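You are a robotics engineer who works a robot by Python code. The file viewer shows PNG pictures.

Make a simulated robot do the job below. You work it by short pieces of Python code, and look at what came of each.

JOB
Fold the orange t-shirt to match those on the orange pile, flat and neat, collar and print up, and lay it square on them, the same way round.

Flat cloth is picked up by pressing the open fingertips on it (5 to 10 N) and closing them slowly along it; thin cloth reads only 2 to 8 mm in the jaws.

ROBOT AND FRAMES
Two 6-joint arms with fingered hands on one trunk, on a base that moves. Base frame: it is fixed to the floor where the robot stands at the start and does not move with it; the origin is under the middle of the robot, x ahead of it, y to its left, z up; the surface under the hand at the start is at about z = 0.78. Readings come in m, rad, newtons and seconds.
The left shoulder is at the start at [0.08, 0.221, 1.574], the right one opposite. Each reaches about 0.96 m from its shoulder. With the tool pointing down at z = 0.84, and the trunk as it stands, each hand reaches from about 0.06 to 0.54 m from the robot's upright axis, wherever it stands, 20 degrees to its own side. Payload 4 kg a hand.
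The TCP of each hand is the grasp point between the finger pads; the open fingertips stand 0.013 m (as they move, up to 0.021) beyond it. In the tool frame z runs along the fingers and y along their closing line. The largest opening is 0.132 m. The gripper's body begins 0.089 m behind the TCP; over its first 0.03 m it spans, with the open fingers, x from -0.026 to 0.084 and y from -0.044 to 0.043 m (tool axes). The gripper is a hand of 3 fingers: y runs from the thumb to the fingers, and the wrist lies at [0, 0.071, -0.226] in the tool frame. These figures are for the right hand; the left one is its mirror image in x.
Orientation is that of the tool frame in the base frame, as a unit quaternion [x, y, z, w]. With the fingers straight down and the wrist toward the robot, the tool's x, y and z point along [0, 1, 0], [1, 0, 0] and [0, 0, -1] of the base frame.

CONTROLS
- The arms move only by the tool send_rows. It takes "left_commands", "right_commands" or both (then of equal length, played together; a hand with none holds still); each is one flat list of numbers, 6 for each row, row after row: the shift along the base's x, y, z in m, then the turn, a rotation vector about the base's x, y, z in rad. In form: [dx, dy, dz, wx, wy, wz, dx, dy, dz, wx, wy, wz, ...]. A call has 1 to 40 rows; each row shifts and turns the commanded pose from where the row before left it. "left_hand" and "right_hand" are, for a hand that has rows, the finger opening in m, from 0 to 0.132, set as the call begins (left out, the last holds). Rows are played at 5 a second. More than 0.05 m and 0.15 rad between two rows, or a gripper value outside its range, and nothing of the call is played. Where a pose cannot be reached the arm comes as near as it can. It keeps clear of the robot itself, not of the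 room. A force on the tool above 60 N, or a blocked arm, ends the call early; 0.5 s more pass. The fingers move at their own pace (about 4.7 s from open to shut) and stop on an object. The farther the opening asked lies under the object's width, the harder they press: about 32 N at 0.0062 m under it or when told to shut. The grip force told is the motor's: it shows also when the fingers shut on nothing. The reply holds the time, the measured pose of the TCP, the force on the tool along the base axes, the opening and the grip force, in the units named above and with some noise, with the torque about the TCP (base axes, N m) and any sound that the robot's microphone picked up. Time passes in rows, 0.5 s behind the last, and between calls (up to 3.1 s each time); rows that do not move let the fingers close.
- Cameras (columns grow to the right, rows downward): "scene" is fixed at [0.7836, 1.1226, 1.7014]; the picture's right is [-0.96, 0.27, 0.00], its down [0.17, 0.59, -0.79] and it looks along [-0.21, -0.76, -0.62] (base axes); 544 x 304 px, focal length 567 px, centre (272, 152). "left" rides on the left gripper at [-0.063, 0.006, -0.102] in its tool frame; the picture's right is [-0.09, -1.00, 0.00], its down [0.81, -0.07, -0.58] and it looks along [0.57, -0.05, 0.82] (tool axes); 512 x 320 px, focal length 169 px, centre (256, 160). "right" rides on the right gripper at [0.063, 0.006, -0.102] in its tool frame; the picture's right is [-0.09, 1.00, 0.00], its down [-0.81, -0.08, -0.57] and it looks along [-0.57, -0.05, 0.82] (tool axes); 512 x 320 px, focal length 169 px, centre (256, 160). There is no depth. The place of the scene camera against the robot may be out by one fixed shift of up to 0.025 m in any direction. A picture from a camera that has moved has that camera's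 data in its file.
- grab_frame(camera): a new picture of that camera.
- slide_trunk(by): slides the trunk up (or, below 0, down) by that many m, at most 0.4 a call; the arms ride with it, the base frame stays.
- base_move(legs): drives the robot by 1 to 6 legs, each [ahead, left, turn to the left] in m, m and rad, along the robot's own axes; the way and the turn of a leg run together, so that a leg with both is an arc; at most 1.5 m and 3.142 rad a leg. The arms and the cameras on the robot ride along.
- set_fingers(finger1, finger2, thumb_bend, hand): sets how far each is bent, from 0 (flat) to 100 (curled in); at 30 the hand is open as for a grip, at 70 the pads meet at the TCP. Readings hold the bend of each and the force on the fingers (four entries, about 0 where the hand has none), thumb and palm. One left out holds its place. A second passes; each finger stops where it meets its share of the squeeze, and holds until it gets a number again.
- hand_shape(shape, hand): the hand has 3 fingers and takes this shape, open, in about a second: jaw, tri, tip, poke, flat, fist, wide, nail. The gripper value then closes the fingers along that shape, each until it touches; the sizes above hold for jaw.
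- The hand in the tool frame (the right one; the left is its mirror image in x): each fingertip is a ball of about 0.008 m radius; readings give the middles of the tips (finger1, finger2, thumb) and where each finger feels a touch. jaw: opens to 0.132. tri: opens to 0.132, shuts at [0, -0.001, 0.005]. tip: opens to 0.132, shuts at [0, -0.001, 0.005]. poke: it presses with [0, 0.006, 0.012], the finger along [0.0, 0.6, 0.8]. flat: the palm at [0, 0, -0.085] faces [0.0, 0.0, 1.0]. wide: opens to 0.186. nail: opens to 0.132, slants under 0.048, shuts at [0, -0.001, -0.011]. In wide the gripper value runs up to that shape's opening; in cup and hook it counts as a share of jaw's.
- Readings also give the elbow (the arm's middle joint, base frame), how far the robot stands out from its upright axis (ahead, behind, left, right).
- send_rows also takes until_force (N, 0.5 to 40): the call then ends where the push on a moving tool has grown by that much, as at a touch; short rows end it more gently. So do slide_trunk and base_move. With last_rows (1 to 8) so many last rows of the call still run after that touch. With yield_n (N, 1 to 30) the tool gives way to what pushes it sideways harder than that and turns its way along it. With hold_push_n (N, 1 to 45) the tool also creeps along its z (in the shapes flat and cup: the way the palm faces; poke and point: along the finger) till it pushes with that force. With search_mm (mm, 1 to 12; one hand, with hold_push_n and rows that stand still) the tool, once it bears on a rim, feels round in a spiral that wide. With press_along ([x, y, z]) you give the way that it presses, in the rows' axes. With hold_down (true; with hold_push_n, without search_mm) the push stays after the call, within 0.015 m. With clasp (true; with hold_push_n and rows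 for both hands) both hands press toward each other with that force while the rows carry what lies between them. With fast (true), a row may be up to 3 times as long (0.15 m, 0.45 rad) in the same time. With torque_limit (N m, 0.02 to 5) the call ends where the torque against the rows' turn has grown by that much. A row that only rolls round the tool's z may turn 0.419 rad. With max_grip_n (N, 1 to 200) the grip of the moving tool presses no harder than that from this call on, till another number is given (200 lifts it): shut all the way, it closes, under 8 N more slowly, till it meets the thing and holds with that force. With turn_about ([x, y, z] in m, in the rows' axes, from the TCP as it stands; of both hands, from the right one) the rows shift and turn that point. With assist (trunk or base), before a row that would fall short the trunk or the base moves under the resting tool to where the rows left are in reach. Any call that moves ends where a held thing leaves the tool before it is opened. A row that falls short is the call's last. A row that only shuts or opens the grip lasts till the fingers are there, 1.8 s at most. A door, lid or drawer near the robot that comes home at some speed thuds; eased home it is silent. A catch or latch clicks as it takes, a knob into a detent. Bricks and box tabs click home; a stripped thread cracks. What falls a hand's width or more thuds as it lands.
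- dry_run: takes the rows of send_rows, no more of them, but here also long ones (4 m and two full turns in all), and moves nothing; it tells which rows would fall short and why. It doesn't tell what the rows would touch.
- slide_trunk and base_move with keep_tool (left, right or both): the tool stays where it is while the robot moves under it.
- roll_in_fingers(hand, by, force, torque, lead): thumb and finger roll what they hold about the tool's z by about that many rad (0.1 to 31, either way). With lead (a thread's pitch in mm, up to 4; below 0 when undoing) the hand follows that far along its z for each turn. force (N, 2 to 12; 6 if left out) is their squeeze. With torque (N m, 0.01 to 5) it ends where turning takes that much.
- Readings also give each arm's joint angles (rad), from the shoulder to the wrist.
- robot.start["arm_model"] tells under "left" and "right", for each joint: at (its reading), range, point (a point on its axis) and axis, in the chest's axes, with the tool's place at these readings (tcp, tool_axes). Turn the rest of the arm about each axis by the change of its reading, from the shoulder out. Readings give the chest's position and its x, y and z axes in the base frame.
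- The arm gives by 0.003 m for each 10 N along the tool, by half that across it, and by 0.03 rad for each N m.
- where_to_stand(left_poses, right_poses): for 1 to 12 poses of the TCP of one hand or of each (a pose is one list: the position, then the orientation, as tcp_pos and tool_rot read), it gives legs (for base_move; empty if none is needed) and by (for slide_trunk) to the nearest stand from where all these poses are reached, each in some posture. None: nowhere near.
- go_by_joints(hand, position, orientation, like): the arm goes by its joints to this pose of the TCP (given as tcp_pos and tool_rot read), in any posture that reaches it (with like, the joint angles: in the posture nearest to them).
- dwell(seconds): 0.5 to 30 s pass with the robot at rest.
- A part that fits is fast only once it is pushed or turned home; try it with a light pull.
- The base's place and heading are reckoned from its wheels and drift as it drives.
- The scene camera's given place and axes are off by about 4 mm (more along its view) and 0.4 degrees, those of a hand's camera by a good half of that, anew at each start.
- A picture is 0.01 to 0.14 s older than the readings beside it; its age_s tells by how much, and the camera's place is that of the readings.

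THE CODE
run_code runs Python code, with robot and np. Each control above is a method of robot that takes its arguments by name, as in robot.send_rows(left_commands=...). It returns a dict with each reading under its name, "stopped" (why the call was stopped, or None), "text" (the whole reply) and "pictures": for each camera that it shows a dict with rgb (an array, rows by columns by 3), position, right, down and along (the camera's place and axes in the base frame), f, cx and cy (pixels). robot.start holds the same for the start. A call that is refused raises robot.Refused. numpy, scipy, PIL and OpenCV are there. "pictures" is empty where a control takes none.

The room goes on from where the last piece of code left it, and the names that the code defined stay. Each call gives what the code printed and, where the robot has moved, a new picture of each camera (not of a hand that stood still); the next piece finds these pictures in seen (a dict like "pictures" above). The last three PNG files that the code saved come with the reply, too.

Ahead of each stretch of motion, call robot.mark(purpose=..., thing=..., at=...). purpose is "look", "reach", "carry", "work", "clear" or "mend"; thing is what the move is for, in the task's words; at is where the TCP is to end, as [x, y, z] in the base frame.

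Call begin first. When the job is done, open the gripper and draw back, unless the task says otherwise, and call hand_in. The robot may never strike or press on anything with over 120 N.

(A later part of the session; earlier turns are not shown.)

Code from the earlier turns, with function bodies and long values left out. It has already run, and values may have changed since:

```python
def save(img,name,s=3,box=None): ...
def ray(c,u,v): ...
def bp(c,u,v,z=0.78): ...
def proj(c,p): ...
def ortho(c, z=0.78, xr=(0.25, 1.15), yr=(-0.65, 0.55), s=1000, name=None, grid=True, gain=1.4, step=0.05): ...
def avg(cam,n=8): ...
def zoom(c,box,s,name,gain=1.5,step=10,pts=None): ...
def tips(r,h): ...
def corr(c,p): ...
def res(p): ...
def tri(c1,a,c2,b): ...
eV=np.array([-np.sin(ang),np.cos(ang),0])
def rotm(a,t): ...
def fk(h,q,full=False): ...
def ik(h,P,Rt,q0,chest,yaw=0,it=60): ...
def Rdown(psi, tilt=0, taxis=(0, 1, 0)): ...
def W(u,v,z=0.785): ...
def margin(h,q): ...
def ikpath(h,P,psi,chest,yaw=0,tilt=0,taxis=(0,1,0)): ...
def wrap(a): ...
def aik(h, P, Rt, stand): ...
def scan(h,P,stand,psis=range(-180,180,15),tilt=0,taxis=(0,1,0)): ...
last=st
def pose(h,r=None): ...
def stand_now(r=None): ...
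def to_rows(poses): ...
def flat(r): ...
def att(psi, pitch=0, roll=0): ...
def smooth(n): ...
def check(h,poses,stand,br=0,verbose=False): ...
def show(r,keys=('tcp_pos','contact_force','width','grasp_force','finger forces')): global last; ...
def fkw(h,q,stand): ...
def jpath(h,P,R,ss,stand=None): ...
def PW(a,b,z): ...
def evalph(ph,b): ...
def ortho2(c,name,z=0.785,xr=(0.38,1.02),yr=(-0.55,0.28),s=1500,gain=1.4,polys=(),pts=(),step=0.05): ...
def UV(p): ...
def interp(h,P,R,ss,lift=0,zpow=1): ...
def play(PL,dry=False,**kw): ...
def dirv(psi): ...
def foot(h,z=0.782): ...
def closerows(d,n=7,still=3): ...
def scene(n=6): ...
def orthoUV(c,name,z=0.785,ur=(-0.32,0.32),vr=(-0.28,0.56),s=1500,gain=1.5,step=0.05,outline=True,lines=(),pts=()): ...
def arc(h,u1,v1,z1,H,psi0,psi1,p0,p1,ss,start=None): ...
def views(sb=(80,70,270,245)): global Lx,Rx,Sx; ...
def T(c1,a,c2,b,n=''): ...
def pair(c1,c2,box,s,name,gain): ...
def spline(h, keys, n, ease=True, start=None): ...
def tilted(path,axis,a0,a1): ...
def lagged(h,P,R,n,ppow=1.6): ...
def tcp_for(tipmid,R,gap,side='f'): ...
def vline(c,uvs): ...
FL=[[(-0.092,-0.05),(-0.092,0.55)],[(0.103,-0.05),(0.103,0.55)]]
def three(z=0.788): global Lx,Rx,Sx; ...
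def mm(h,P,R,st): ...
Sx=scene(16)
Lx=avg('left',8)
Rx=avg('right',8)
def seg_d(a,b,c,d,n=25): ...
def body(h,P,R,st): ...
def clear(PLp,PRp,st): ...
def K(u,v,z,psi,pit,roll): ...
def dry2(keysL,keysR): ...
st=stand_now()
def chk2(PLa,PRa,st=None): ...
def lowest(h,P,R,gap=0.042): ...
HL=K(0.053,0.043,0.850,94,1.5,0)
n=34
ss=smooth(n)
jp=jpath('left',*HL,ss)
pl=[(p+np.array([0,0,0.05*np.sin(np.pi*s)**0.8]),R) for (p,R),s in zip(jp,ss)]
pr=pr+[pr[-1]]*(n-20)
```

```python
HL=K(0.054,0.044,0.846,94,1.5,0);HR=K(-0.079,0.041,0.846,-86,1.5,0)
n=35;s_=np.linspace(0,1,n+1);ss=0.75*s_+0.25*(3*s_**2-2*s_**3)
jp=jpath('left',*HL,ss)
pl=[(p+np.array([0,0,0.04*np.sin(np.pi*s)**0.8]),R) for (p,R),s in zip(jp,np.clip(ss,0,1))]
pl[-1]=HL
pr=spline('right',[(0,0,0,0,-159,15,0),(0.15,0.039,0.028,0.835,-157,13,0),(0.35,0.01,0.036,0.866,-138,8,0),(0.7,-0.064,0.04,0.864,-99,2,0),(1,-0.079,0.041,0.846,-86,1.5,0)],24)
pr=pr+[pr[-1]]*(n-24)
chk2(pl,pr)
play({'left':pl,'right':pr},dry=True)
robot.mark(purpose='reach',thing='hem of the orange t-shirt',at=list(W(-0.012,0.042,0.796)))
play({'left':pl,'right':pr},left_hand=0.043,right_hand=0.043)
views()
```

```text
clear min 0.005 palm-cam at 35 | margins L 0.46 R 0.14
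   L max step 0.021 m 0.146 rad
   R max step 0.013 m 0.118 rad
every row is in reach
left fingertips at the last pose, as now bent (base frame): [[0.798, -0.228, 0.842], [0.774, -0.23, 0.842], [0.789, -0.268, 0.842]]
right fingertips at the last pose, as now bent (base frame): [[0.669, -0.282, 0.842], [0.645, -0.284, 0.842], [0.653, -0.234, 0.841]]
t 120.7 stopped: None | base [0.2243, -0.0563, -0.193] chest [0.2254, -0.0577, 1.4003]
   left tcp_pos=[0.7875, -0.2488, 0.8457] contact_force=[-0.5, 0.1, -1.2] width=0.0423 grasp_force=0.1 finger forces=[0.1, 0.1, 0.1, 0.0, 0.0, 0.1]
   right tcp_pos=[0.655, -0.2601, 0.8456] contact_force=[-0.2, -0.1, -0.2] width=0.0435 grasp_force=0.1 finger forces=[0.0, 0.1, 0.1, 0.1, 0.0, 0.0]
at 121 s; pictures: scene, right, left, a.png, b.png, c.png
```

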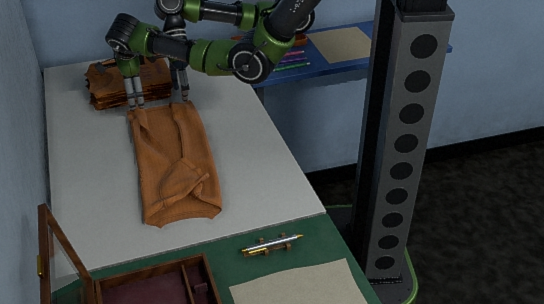

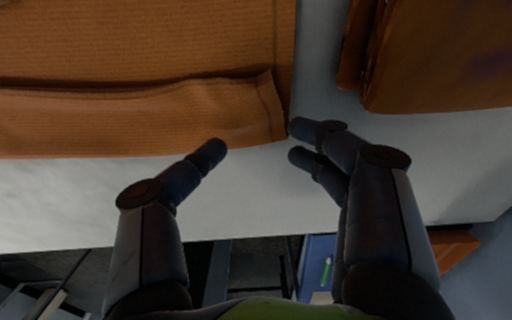

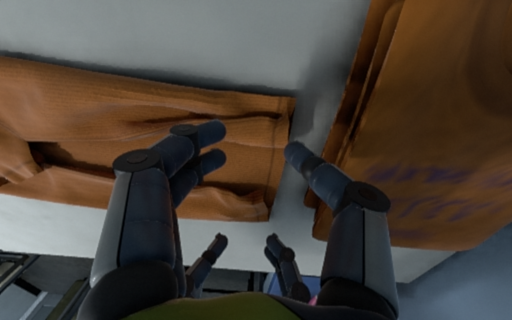

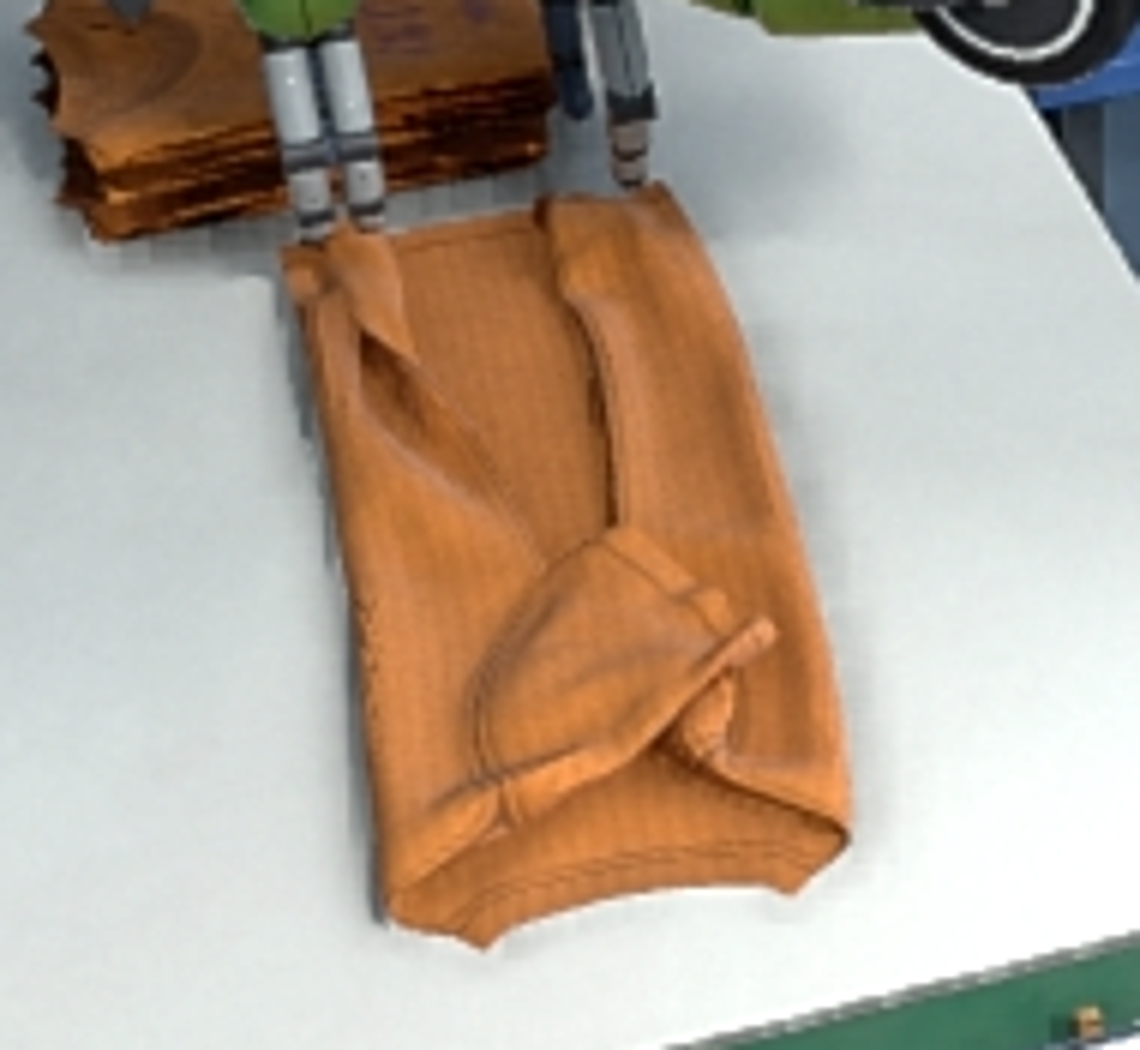

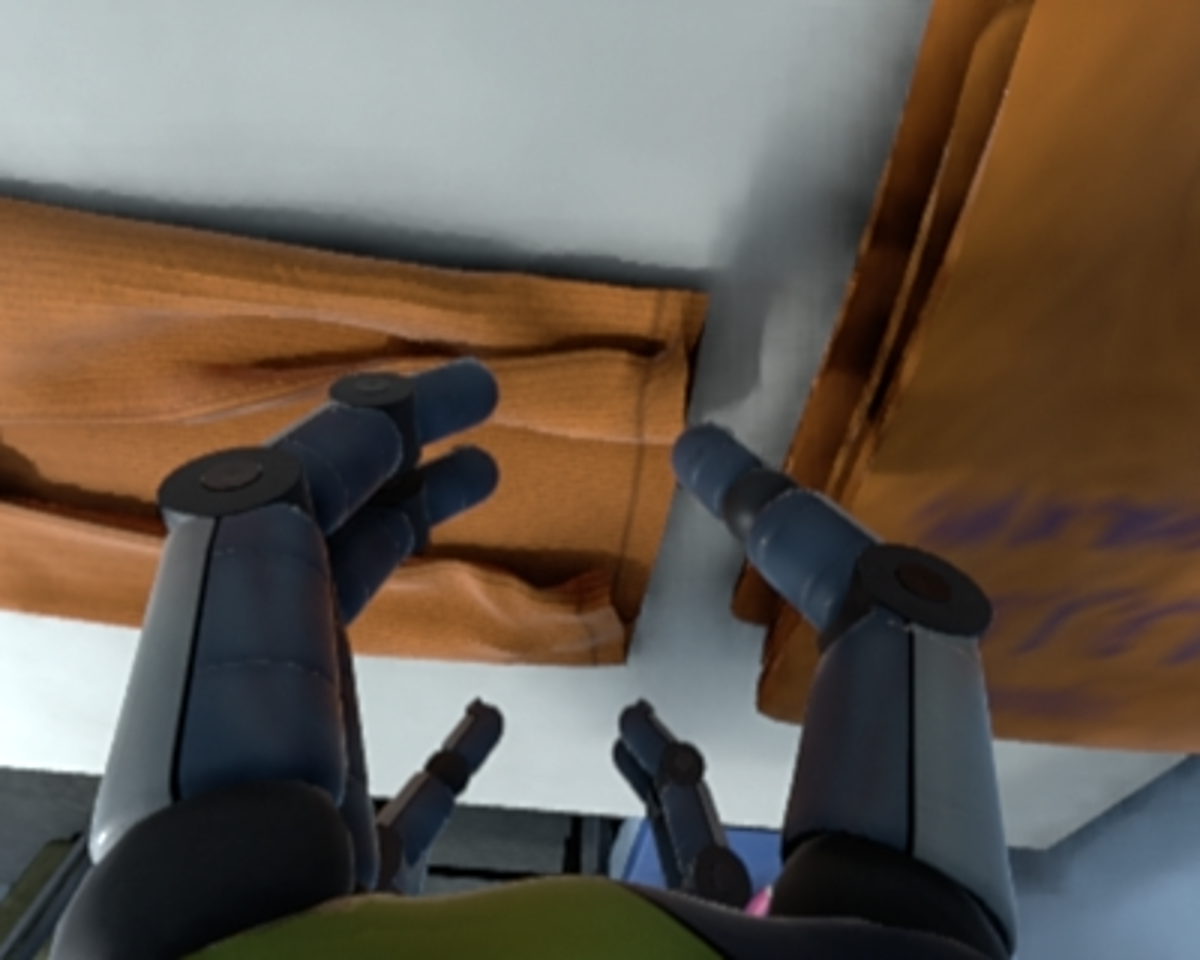

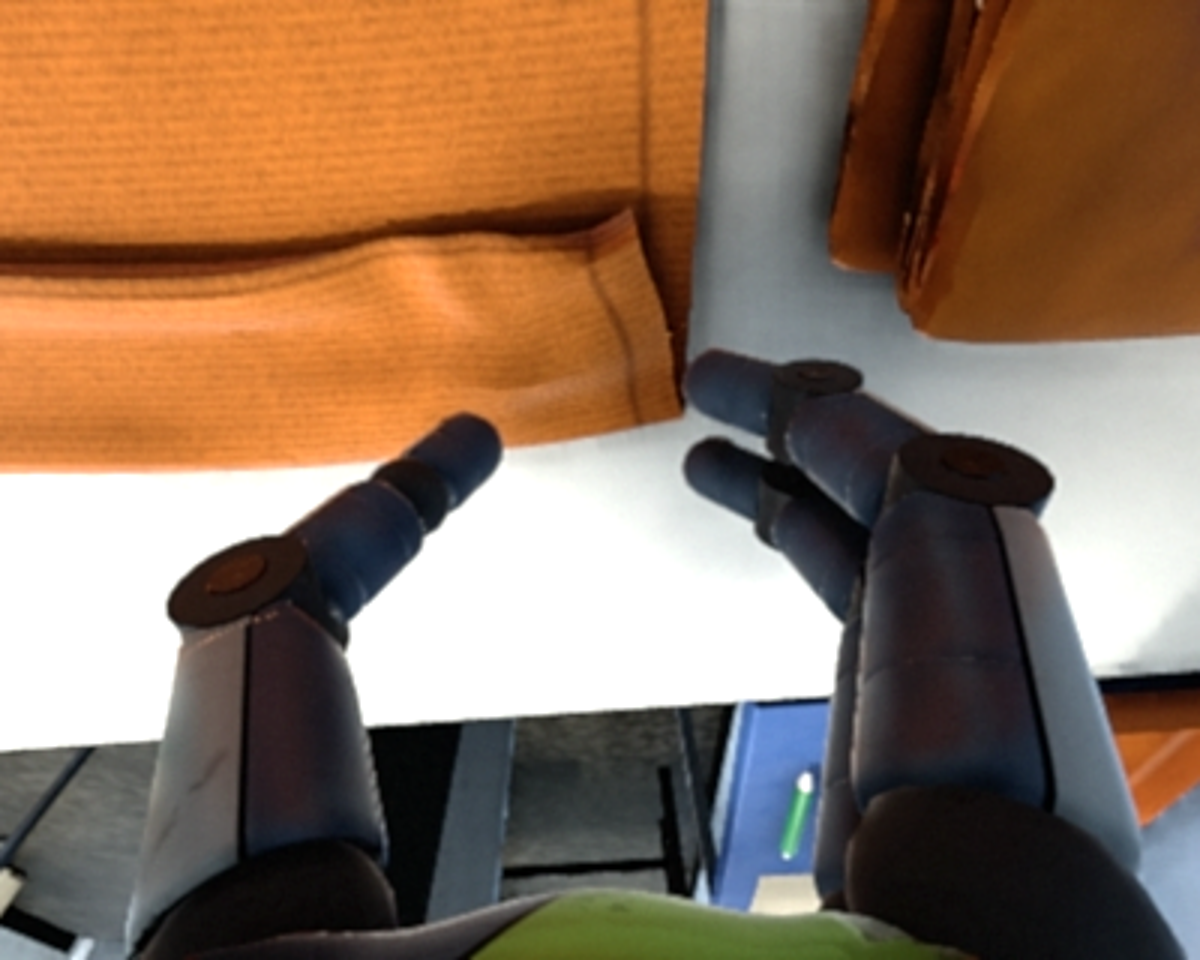

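```python
fl=[tuple(UV(p)) for p in foot('left')];fr=[tuple(UV(p)) for p in foot('right')];print(fl,fr)
orthoUV(Lx,'a.png',z=0.79,ur=(-0.13,0.13),vr=(-0.06,0.2),s=4000,gain=1.6,step=0.02,outline=False,pts=fl+fr)
orthoUV(Rx,'b.png',z=0.79,ur=(-0.13,0.13),vr=(-0.06,0.2),s=4000,gain=2.2,step=0.02,outline=False,pts=fl+fr)
orthoUV(Sx,'c.png',z=0.786,lines=FL,ur=(-0.16,0.2),vr=(-0.1,0.56),s=2000)
KL=[K(0.054,0.044,0.796,94,1.5,0),K(0.055,0.12,0.885,93,5,0),K(0.058,0.25,0.962,90,-10,0),K(0.066,0.36,0.895,88,-32,0),K(0.072,0.40,0.828,87,-42,0),K(0.08,0.49,0.83,87,-25,0)]
KR=[K(-0.079,0.041,0.796,-86,1.5,0),K(-0.078,0.12,0.885,-87,-5,0),K(-0.075,0.26,0.962,-90,5,0),K(-0.067,0.37,0.895,-92,20,5),K(-0.061,0.418,0.828,-93,28,8),K(-0.053,0.50,0.83,-93,0,8)]
for a,b in zip(KL,KR): print('%.3f %s %.2f %.2f'%clear(a,b,st), aik('left',*a,st)[0][0], aik('right',*b,st)[0][4] if aik('right',*b,st) else None)
dry2(KL,KR)
```

```text
[(np.float64(0.06575649544090718), np.float64(0.07210059100112731)), (np.float64(0.042057248311609334), np.float64(0.07184766868812822)), (np.float64(0.05447589192625181), np.float64(0.01312007031593635))] [(np.float64(-0.06595773713662384), np.float64(0.010984058495921685)), (np.float64(-0.09114042333540098), np.float64(0.009311907395129096)), (np.float64(-0.07942326504817493), np.float64(0.07086173382410405))]
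0.005 palm-cam 0.87 0.25 [-0.4597  0.4833  0.      1.0154  0.5594 -1.0833  2.1315] 0.5474659268373063
0.006 palm-cam 0.54 0.19 [-0.365   0.3651  0.      1.4689  0.4948 -1.4645  2.2214] 0.4914957630390817
0.007 palm-cam 0.26 0.22 [ 0.0052  0.2196  0.      1.8471  0.874  -1.7503  2.0696] 0.47542718098143205
0.012 fore-wr 0.15 0.45 [ 0.4159  0.1804  0.      1.532   1.2868 -1.8582  1.6304] 0.582161988137548
-0.018 fore-wr 0.07 0.57 [ 0.5443  0.2986  0.      1.0736  1.3441 -1.9333  1.3025] 0.6664067484299029
0.011 fore-wr 0.01 0.68 [ 0.6326  0.3145  0.      1.2186  1.0722 -1.9961  1.3129] 0.6472955556458786
right hand would fall short: row 5, 6 (row 5: the arm would meet the other arm; short by 0.016 m and 0.035 rad; the last pose is in reach with the trunk moved by -0.5 m; with assist the robot looks for a place from which the rows are in reach)
left fingertips at the last pose, as now bent (base frame): [[0.799, 0.223, 0.813], [0.775, 0.224, 0.813], [0.784, 0.17, 0.84]]
right fingertips at the last pose, as now bent (base frame): [[0.664, 0.172, 0.827], [0.64, 0.172, 0.824], [0.655, 0.232, 0.826]]
at 121 s; pictures: scene, a.png, b.png, c.png
```

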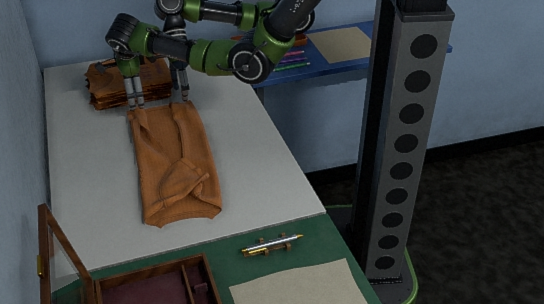

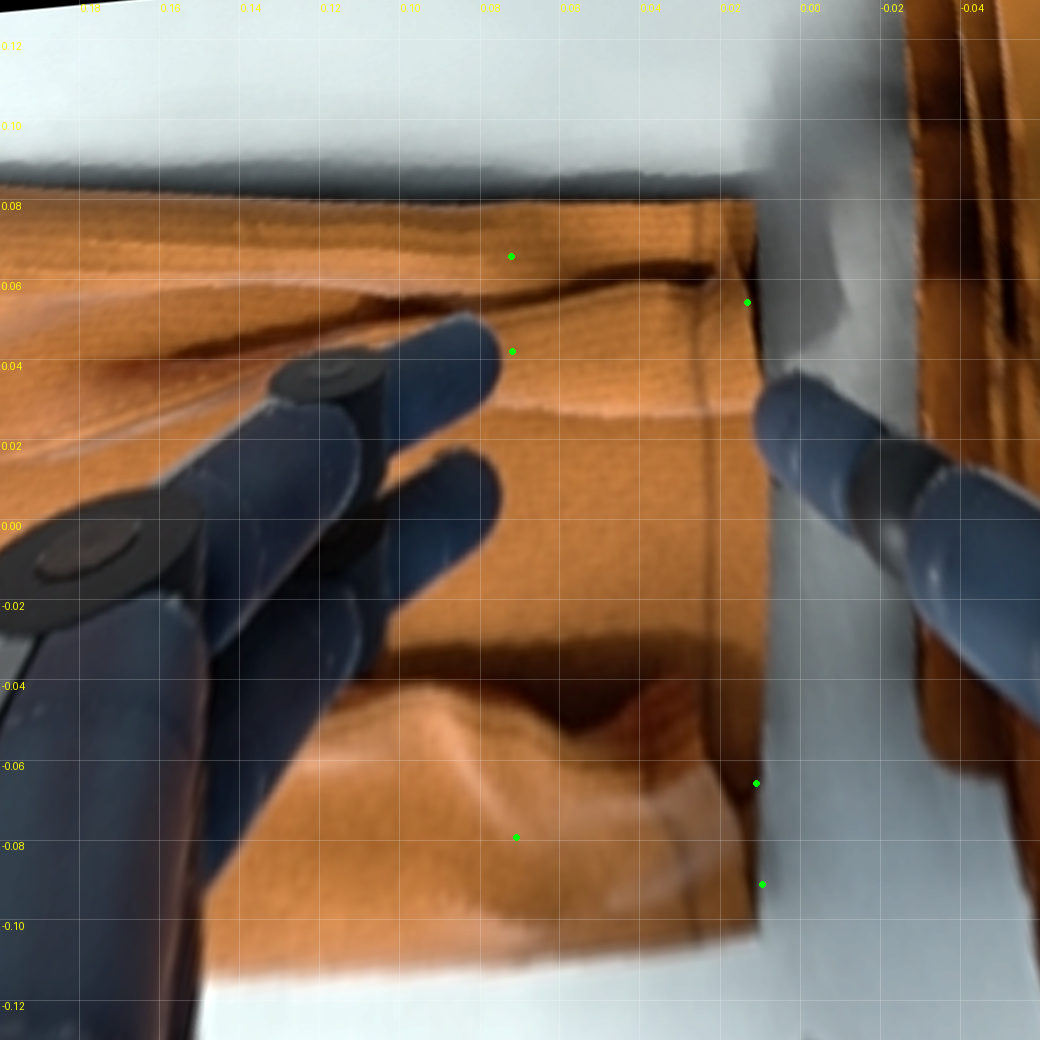

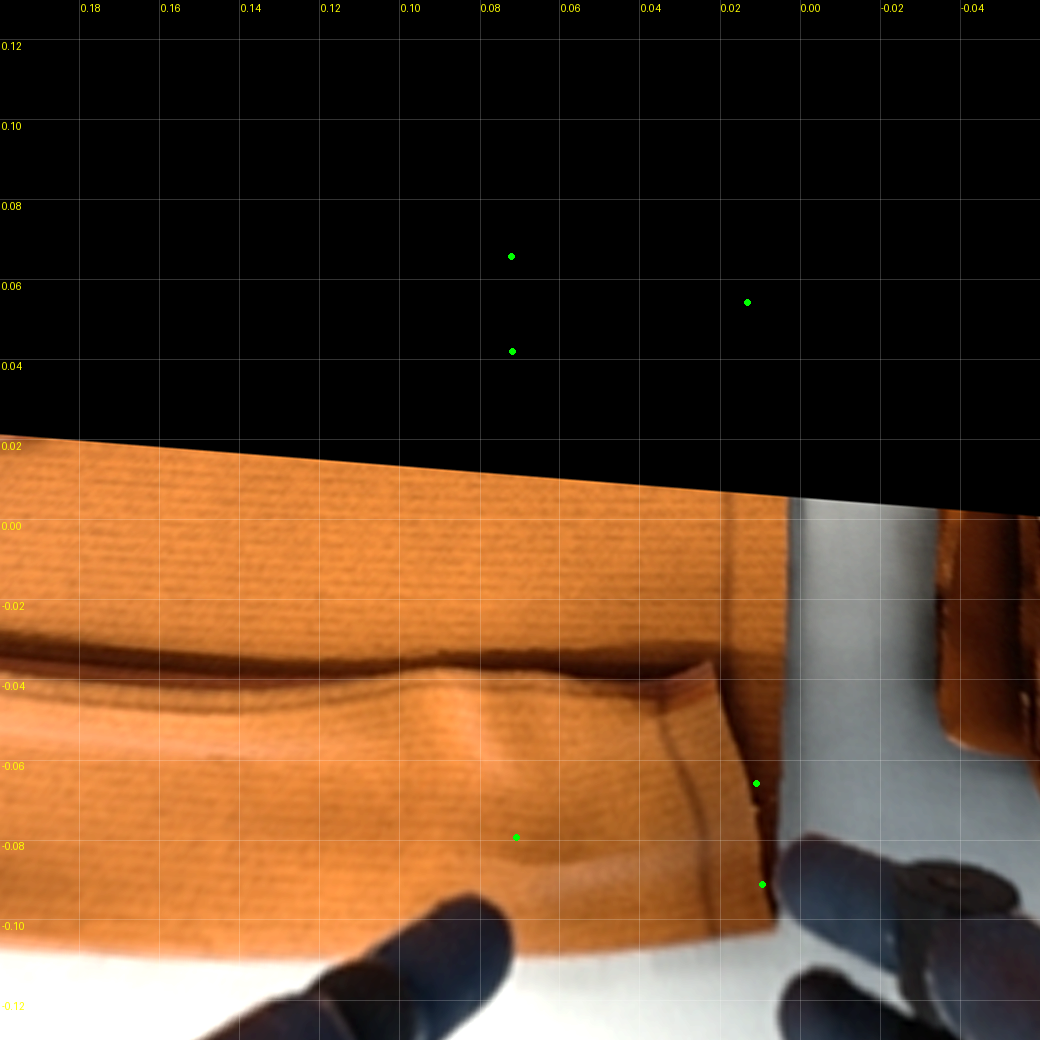

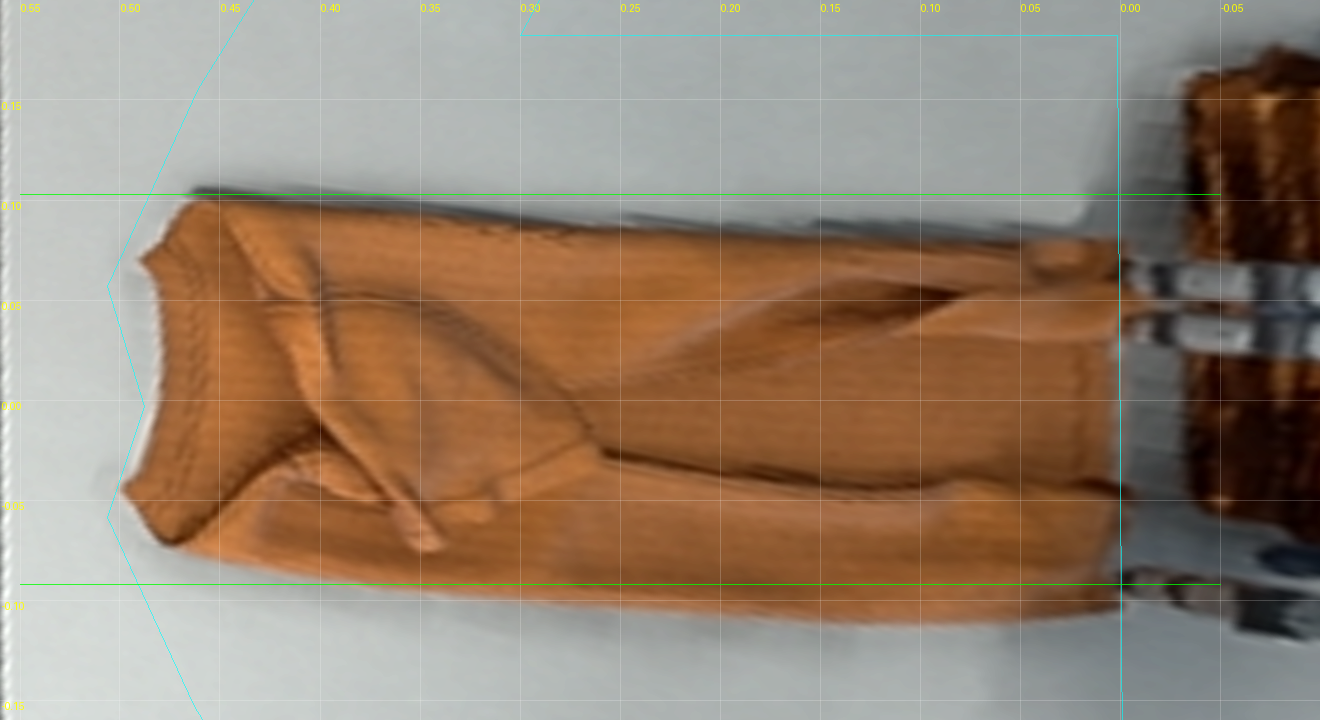

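```python
import itertools
for cz in (1.40,1.46):
    s2=st[:3]+(cz,);res=[]
    for lp,lr,rp,rr in itertools.product((-20,-35,-45),(-10,0,10),(0,12,24),(0,10,20)):
        c=clear(K(0.072,0.405,0.828,87,lp,lr),K(-0.061,0.42,0.828,-93,rp,rr),s2)
        if c[0]>0.004 and min(c[2:])>0.08: res.append((lp,lr,rp,rr,round(c[0],3),c[1],round(c[2],2),round(c[3],2)))
    print(cz);[print('  ',r) for r in res]
print(att(87,0,10)[:,2],att(-93,0,10)[:,2])
```

```text
1.4
   (-20, -10, 0, 10, np.float64(0.022), 'palm-cam', np.float64(0.26), np.float64(0.75))
   (-20, -10, 0, 20, np.float64(0.025), 'fore-wr', np.float64(0.26), np.float64(0.74))
   (-20, 0, 0, 0, np.float64(0.018), 'palm-cam', np.float64(0.16), np.float64(0.74))
   (-20, 0, 0, 10, np.float64(0.027), 'fore-wr', np.float64(0.16), np.float64(0.75))
   (-20, 0, 0, 20, np.float64(0.025), 'fore-wr', np.float64(0.16), np.float64(0.74))
   (-35, -10, 0, 0, np.float64(0.023), 'palm-cam', np.float64(0.19), np.float64(0.74))
   (-35, -10, 0, 10, np.float64(0.039), 'palm-cam', np.float64(0.19), np.float64(0.75))
   (-35, -10, 0, 20, np.float64(0.04), 'fore-wr', np.float64(0.19), np.float64(0.74))
   (-35, -10, 12, 0, np.float64(0.007), 'palm-cam', np.float64(0.19), np.float64(0.64))
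   (-35, -10, 12, 10, np.float64(0.019), 'fore-wr', np.float64(0.19), np.float64(0.65))
   (-35, -10, 12, 20, np.float64(0.013), 'fore-wr', np.float64(0.19), np.float64(0.66))
   (-35, 0, 0, 0, np.float64(0.034), 'palm-cam', np.float64(0.1), np.float64(0.74))
   (-35, 0, 0, 10, np.float64(0.045), 'fore-wr', np.float64(0.1), np.float64(0.75))
   (-35, 0, 0, 20, np.float64(0.04), 'fore-wr', np.float64(0.1), np.float64(0.74))
   (-35, 0, 12, 0, np.float64(0.021), 'palm-cam', np.float64(0.1), np.float64(0.64))
   (-35, 0, 12, 10, np.float64(0.016), 'fore-wr', np.float64(0.1), np.float64(0.65))
   (-35, 0, 12, 20, np.float64(0.012), 'fore-wr', np.float64(0.1), np.float64(0.66))
   (-45, -10, 0, 0, np.float64(0.035), 'th-cam', np.float64(0.14), np.float64(0.74))
   (-45, -10, 0, 10, np.float64(0.051), 'palm-cam', np.float64(0.14), np.float64(0.75))
   (-45, -10, 0, 20, np.float64(0.049), 'fore-wr', np.float64(0.14), np.float64(0.74))
   (-45, -10, 12, 0, np.float64(0.02), 'palm-cam', np.float64(0.14), np.float64(0.64))
   (-45, -10, 12, 10, np.float64(0.028), 'fore-wr', np.float64(0.14), np.float64(0.65))
   (-45, -10, 12, 20, np.float64(0.022), 'fore-wr', np.float64(0.14), np.float64(0.66))
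   (-45, -10, 24, 0, np.float64(0.005), 'palm-cam', np.float64(0.14), np.float64(0.56))
1.46
   (-20, -10, 0, 10, np.float64(0.022), 'palm-cam', np.float64(0.35), np.float64(0.83))
   (-20, -10, 0, 20, np.float64(0.04), 'palm-cam', np.float64(0.35), np.float64(0.8))
   (-20, -10, 12, 10, np.float64(0.01), 'palm-cam', np.float64(0.35), np.float64(0.7))
   (-20, -10, 12, 20, np.float64(0.008), 'fore-wr', np.float64(0.35), np.float64(0.67))
   (-20, 0, 0, 0, np.float64(0.018), 'palm-cam', np.float64(0.26), np.float64(0.85))
   (-20, 0, 0, 10, np.float64(0.037), 'palm-cam', np.float64(0.26), np.float64(0.83))
   (-20, 0, 0, 20, np.float64(0.047), 'fore-wr', np.float64(0.26), np.float64(0.8))
   (-20, 0, 12, 0, np.float64(0.009), 'palm-cam', np.float64(0.26), np.float64(0.71))
   (-20, 0, 12, 10, np.float64(0.011), 'fore-wr', np.float64(0.26), np.float64(0.7))
   (-20, 0, 12, 20, np.float64(0.009), 'fore-wr', np.float64(0.26), np.float64(0.67))
   (-20, 10, 0, 0, np.float64(0.033), 'palm-cam', np.float64(0.19), np.float64(0.85))
   (-20, 10, 0, 10, np.float64(0.052), 'palm-cam', np.float64(0.19), np.float64(0.83))
   (-20, 10, 0, 20, np.float64(0.056), 'fore-wr', np.float64(0.19), np.float64(0.8))
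   (-20, 10, 12, 0, np.float64(0.016), 'fore-wr', np.float64(0.19), np.float64(0.71))
   (-20, 10, 12, 10, np.float64(0.013), 'fore-wr', np.float64(0.19), np.float64(0.7))
   (-20, 10, 12, 20, np.float64(0.014), 'fore-fore', np.float64(0.19), np.float64(0.67))
   (-35, -10, 0, 0, np.float64(0.023), 'palm-cam', np.float64(0.25), np.float64(0.85))
   (-35, -10, 0, 10, np.float64(0.039), 'palm-cam', np.float64(0.25), np.float64(0.83))
   (-35, -10, 0, 20, np.float64(0.056), 'palm-cam', np.float64(0.25), np.float64(0.8))
   (-35, -10, 12, 0, np.float64(0.007), 'palm-cam', np.float64(0.25), np.float64(0.71))
   (-35, -10, 12, 10, np.float64(0.025), 'palm-cam', np.float64(0.25), np.float64(0.7))
   (-35, -10, 12, 20, np.float64(0.027), 'fore-wr', np.float64(0.25), np.float64(0.67))
   (-35, 0, 0, 0, np.float64(0.034), 'palm-cam', np.float64(0.17), np.float64(0.85))
   (-35, 0, 0, 10, np.float64(0.051), 'palm-cam', np.float64(0.17), np.float64(0.83))
   (-35, 0, 0, 20, np.float64(0.068), 'fore-wr', np.float64(0.17), np.float64(0.8))
   (-35, 0, 12, 0, np.float64(0.021), 'palm-cam', np.float64(0.17), np.float64(0.71))
   (-35, 0, 12, 10, np.float64(0.033), 'fore-wr', np.float64(0.17), np.float64(0.7))
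   (-35, 0, 12, 20, np.float64(0.031), 'fore-fore', np.float64(0.17), np.float64(0.67))
   (-35, 10, 0, 0, np.float64(0.047), 'palm-cam', np.float64(0.12), np.float64(0.85))
   (-35, 10, 0, 10, np.float64(0.065), 'palm-cam', np.float64(0.12), np.float64(0.83))
   (-35, 10, 0, 20, np.float64(0.085), 'palm-cam', np.float64(0.12), np.float64(0.8))
   (-35, 10, 12, 0, np.float64(0.036), 'palm-cam', np.float64(0.12), np.float64(0.71))
   (-35, 10, 12, 10, np.float64(0.042), 'fore-fore', np.float64(0.12), np.float64(0.7))
   (-35, 10, 12, 20, np.float64(0.048), 'fore-fore', np.float64(0.12), np.float64(0.67))
   (-35, 10, 24, 20, np.float64(0.011), 'fore-fore', np.float64(0.12), np.float64(0.6))
   (-45, -10, 0, 0, np.float64(0.035), 'th-cam', np.float64(0.18), np.float64(0.85))
   (-45, -10, 0, 10, np.float64(0.051), 'palm-cam', np.float64(0.18), np.float64(0.83))
   (-45, -10, 0, 20, np.float64(0.068), 'palm-cam', np.float64(0.18), np.float64(0.8))
   (-45, -10, 12, 0, np.float64(0.02), 'palm-cam', np.float64(0.18), np.float64(0.71))
   (-45, -10, 12, 10, np.float64(0.036), 'palm-cam', np.float64(0.18), np.float64(0.7))
   (-45, -10, 12, 20, np.float64(0.04), 'fore-wr', np.float64(0.18), np.float64(0.67))
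   (-45, -10, 24, 0, np.float64(0.005), 'palm-cam', np.float64(0.18), np.float64(0.61))
   (-45, -10, 24, 10, np.float64(0.007), 'fore-wr', np.float64(0.18), np.float64(0.6))
   (-45, 0, 0, 0, np.float64(0.045), 'th-cam', np.float64(0.12), np.float64(0.85))
   (-45, 0, 0, 10, np.float64(0.063), 'palm-cam', np.float64(0.12), np.float64(0.83))
   (-45, 0, 0, 20, np.float64(0.081), 'palm-cam', np.float64(0.12), np.float64(0.8))
   (-45, 0, 12, 0, np.float64(0.032), 'palm-cam', np.float64(0.12), np.float64(0.71))
   (-45, 0, 12, 10, np.float64(0.049), 'palm-cam', np.float64(0.12), np.float64(0.7))
   (-45, 0, 12, 20, np.float64(0.054), 'fore-fore', np.float64(0.12), np.float64(0.67))
   (-45, 0, 24, 0, np.float64(0.016), 'fore-wr', np.float64(0.12), np.float64(0.61))
   (-45, 0, 24, 10, np.float64(0.008), 'fore-fore', np.float64(0.12), np.float64(0.6))
   (-45, 0, 24, 20, np.float64(0.013), 'fore-fore', np.float64(0.12), np.float64(0.6))
[-0.1734  0.0091 -0.9848] [ 0.1734 -0.0091 -0.9848]
at 121 s; pictures: none, as the robot has not moved
```

```python
a=K(0.052,0.050,0.803,94,1.5,0);b=K(-0.080,0.047,0.802,-86,1.5,0)
pl=spline('left',[(0,0,0,0,94,1.5,0),(0.5,0.052,0.050,0.822,94,1.5,0),(1,0.052,0.050,0.803,94,1.5,0)],5)
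pr=spline('right',[(0,0,0,0,-86,1.5,0),(0.5,-0.080,0.047,0.822,-86,1.5,0),(1,-0.080,0.047,0.802,-86,1.5,0)],5)
robot.mark(purpose='reach',thing='hem of the orange t-shirt',at=list(W(-0.014,0.048,0.796)))
play({'left':pl,'right':pr})
r=show(robot.send_rows(left_commands=[0]*24,right_commands=[0]*24,hold_push_n=7))
print([np.r_[UV(p),p[2]] for p in tips(last,'left')],[np.r_[UV(p),p[2]] for p in tips(last,'right')])
views()
```

```text
t 122.3 stopped: None | base [0.2243, -0.0563, -0.193] chest [0.2252, -0.0576, 1.4004]
   left tcp_pos=[0.7846, -0.2415, 0.804] contact_force=[-0.9, 0.4, 1.1] width=0.0423 grasp_force=0.0 finger forces=[0.0, 0.0, 0.0, 0.0, 0.1, 0.0]
   right tcp_pos=[0.653, -0.2523, 0.8026] contact_force=[-0.3, -0.6, 0.9] width=0.0435 grasp_force=0.0 finger forces=[0.0, 0.0, 0.0, 0.0, 0.0, 0.0]
t 123.4 stopped: None | base [0.2243, -0.0563, -0.193] chest [0.2241, -0.0572, 1.4005]
   left tcp_pos=[0.7846, -0.2414, 0.8002] contact_force=[-0.2, -0.1, 4.4] width=0.0435 grasp_force=0.2 finger forces=[0.0, 0.1, 0.0, 0.0, 0.0, 0.1]
   right tcp_pos=[0.6532, -0.2521, 0.7982] contact_force=[-0.5, -0.2, 5.5] width=0.043 grasp_force=0.2 finger forces=[0.0, 0.0, 0.0, 0.0, 0.1, 0.0]
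[array([0.0633, 0.0796, 0.796 ]), array([0.0396, 0.0793, 0.7954]), array([0.0508, 0.0201, 0.7955])] [array([-0.0672,  0.0191,  0.7933]), array([-0.0924,  0.0174,  0.7936]), array([-0.0807,  0.078 ,  0.7934])]
at 124 s; pictures: scene, right, left, a.png, b.png, c.png
```

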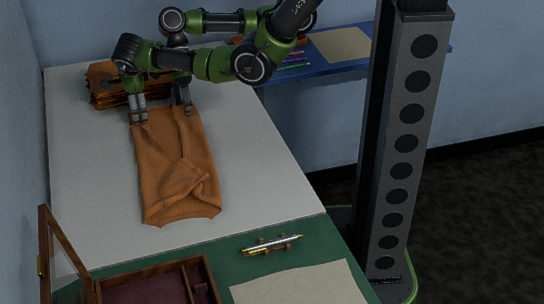

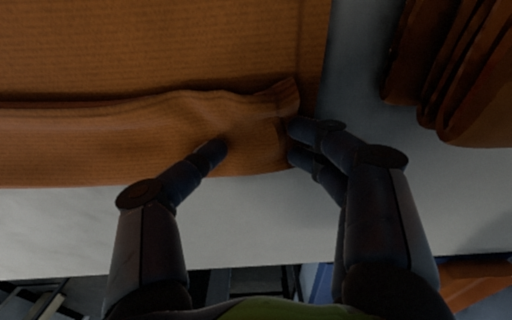

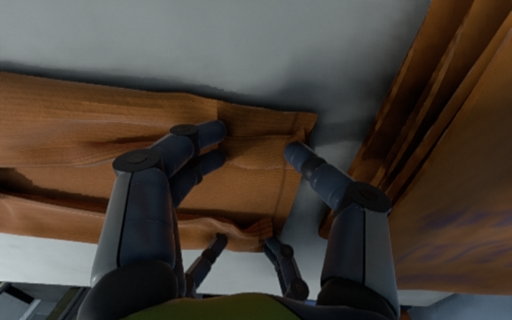

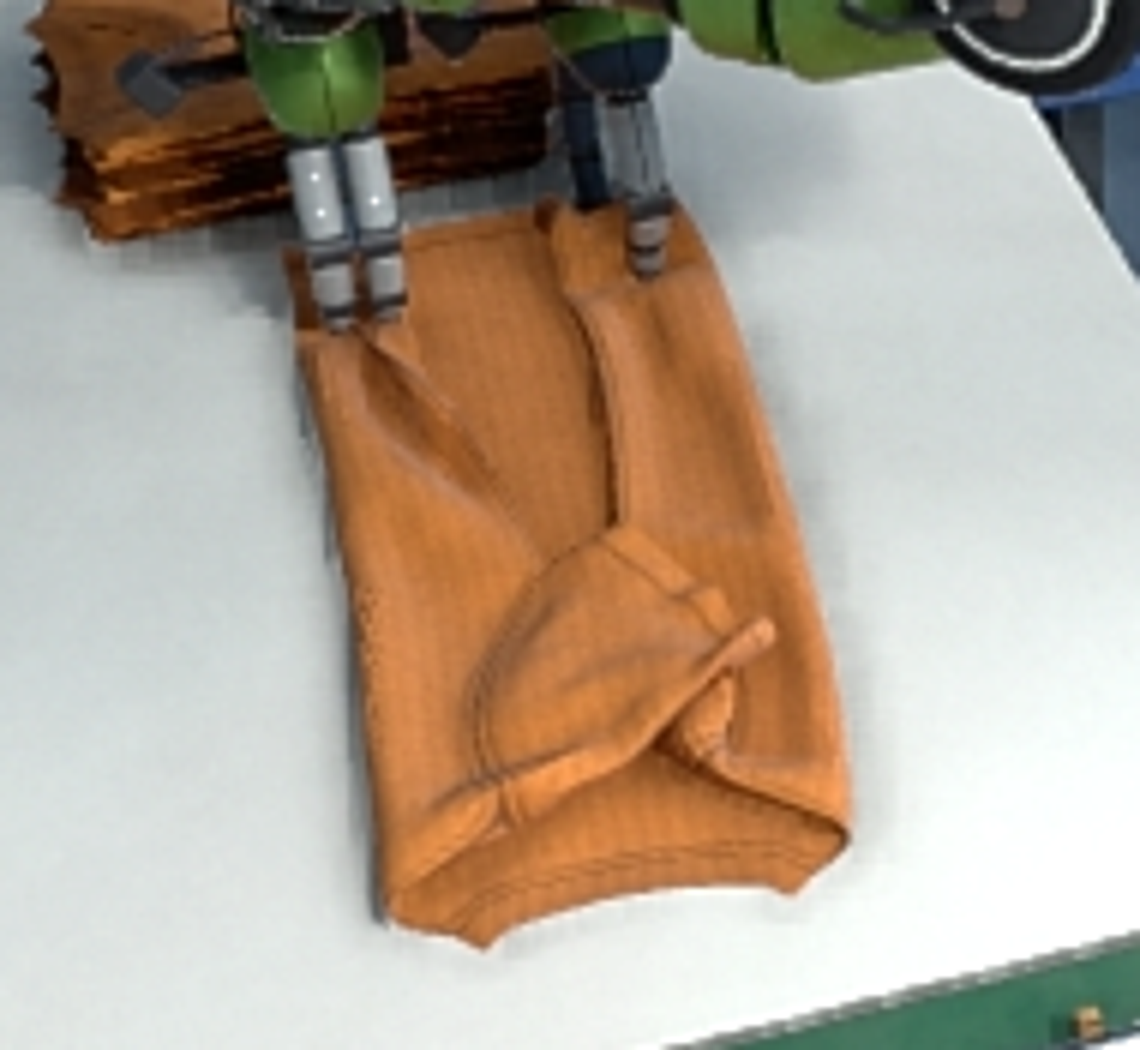

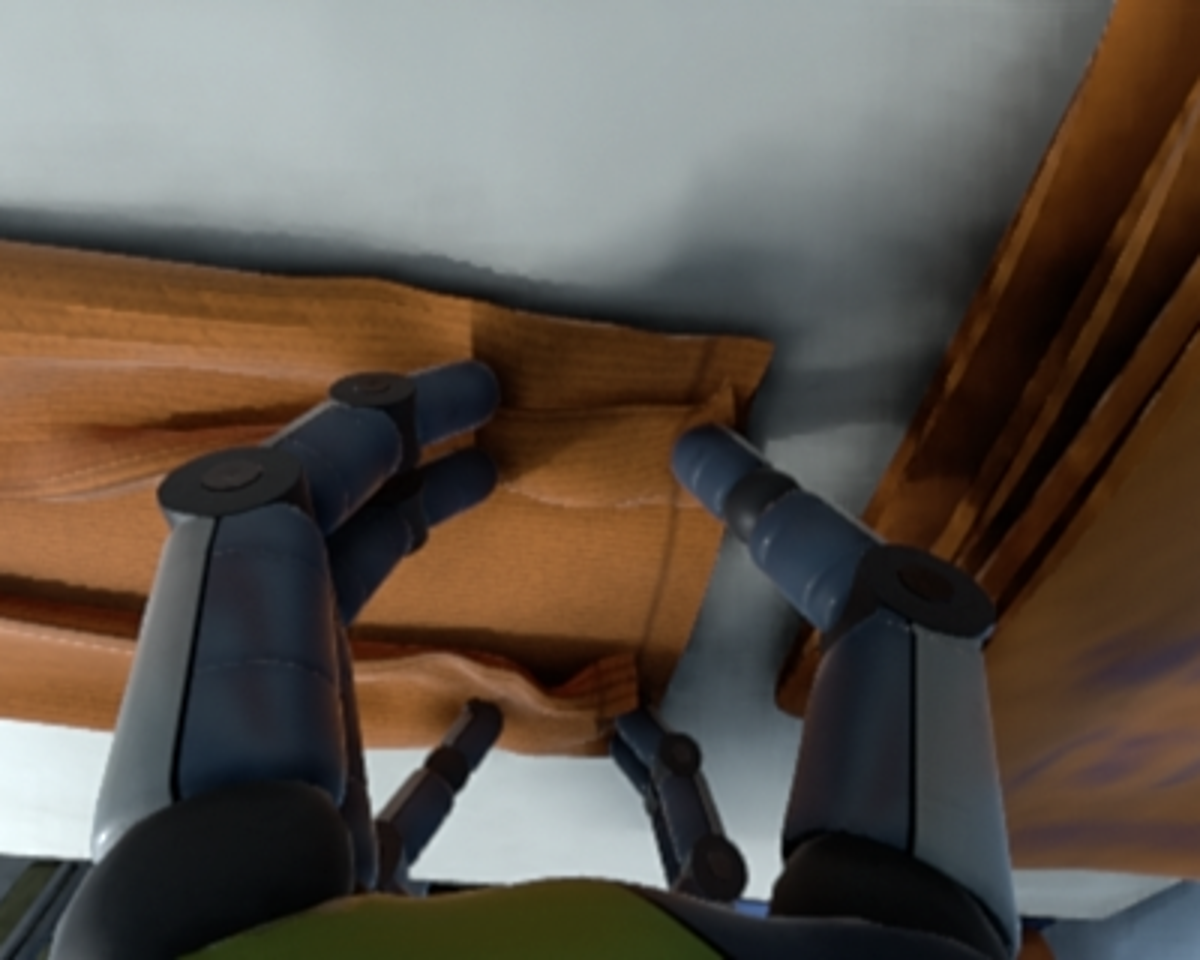

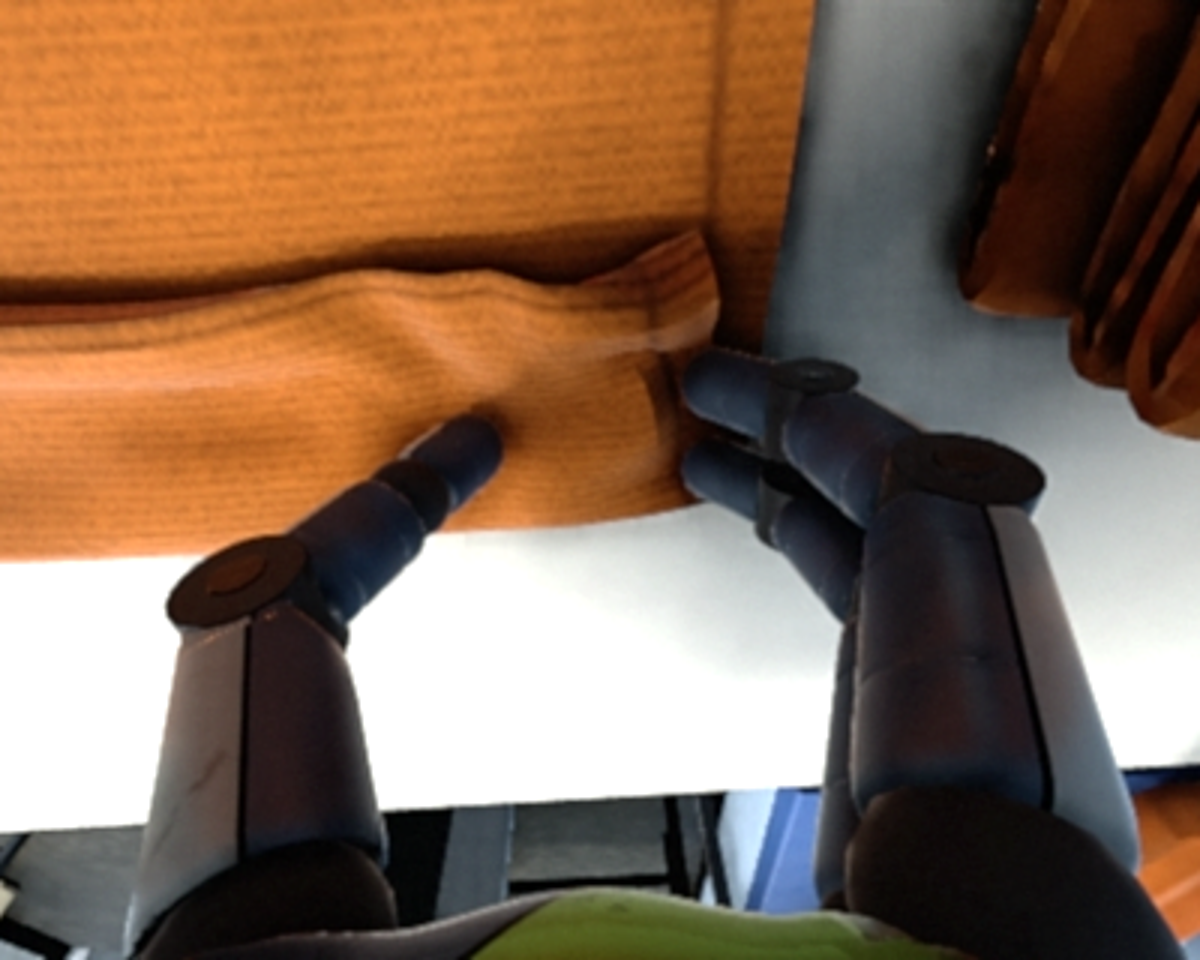

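```python
rows=flat(np.array(closerows(eV*0.018,6,3)))
r=show(robot.send_rows(left_commands=rows,right_commands=rows,left_hand=0.0,right_hand=0.0,hold_push_n=7))
print([np.r_[UV(p),p[2]] for p in tips(last,'left')],[np.r_[UV(p),p[2]] for p in tips(last,'right')])
views()
```

```text
t 126.3 stopped: None | base [0.2243, -0.0563, -0.193] chest [0.2236, -0.057, 1.4003]
   left tcp_pos=[0.7839, -0.2239, 0.8] contact_force=[-0.7, 0.1, 6.1] width=0.0048 grasp_force=31.5 finger forces=[0.0, 0.0, 0.0, 0.0, 0.0, 0.1]
   right tcp_pos=[0.6527, -0.2343, 0.7987] contact_force=[0.2, -1.5, 6.1] width=0.0023 grasp_force=31.7 finger forces=[0.1, 0.1, 0.0, 0.0, 0.1, 0.0]
[array([0.0632, 0.0705, 0.7945]), array([0.0399, 0.0723, 0.7952]), array([0.0525, 0.0493, 0.7956])] [array([-0.0674,  0.0538,  0.793 ]), array([-0.0912,  0.0605,  0.7919]), array([-0.0797,  0.0782,  0.7948])]
at 127 s; pictures: scene, right, left, a.png, b.png, c.png
```

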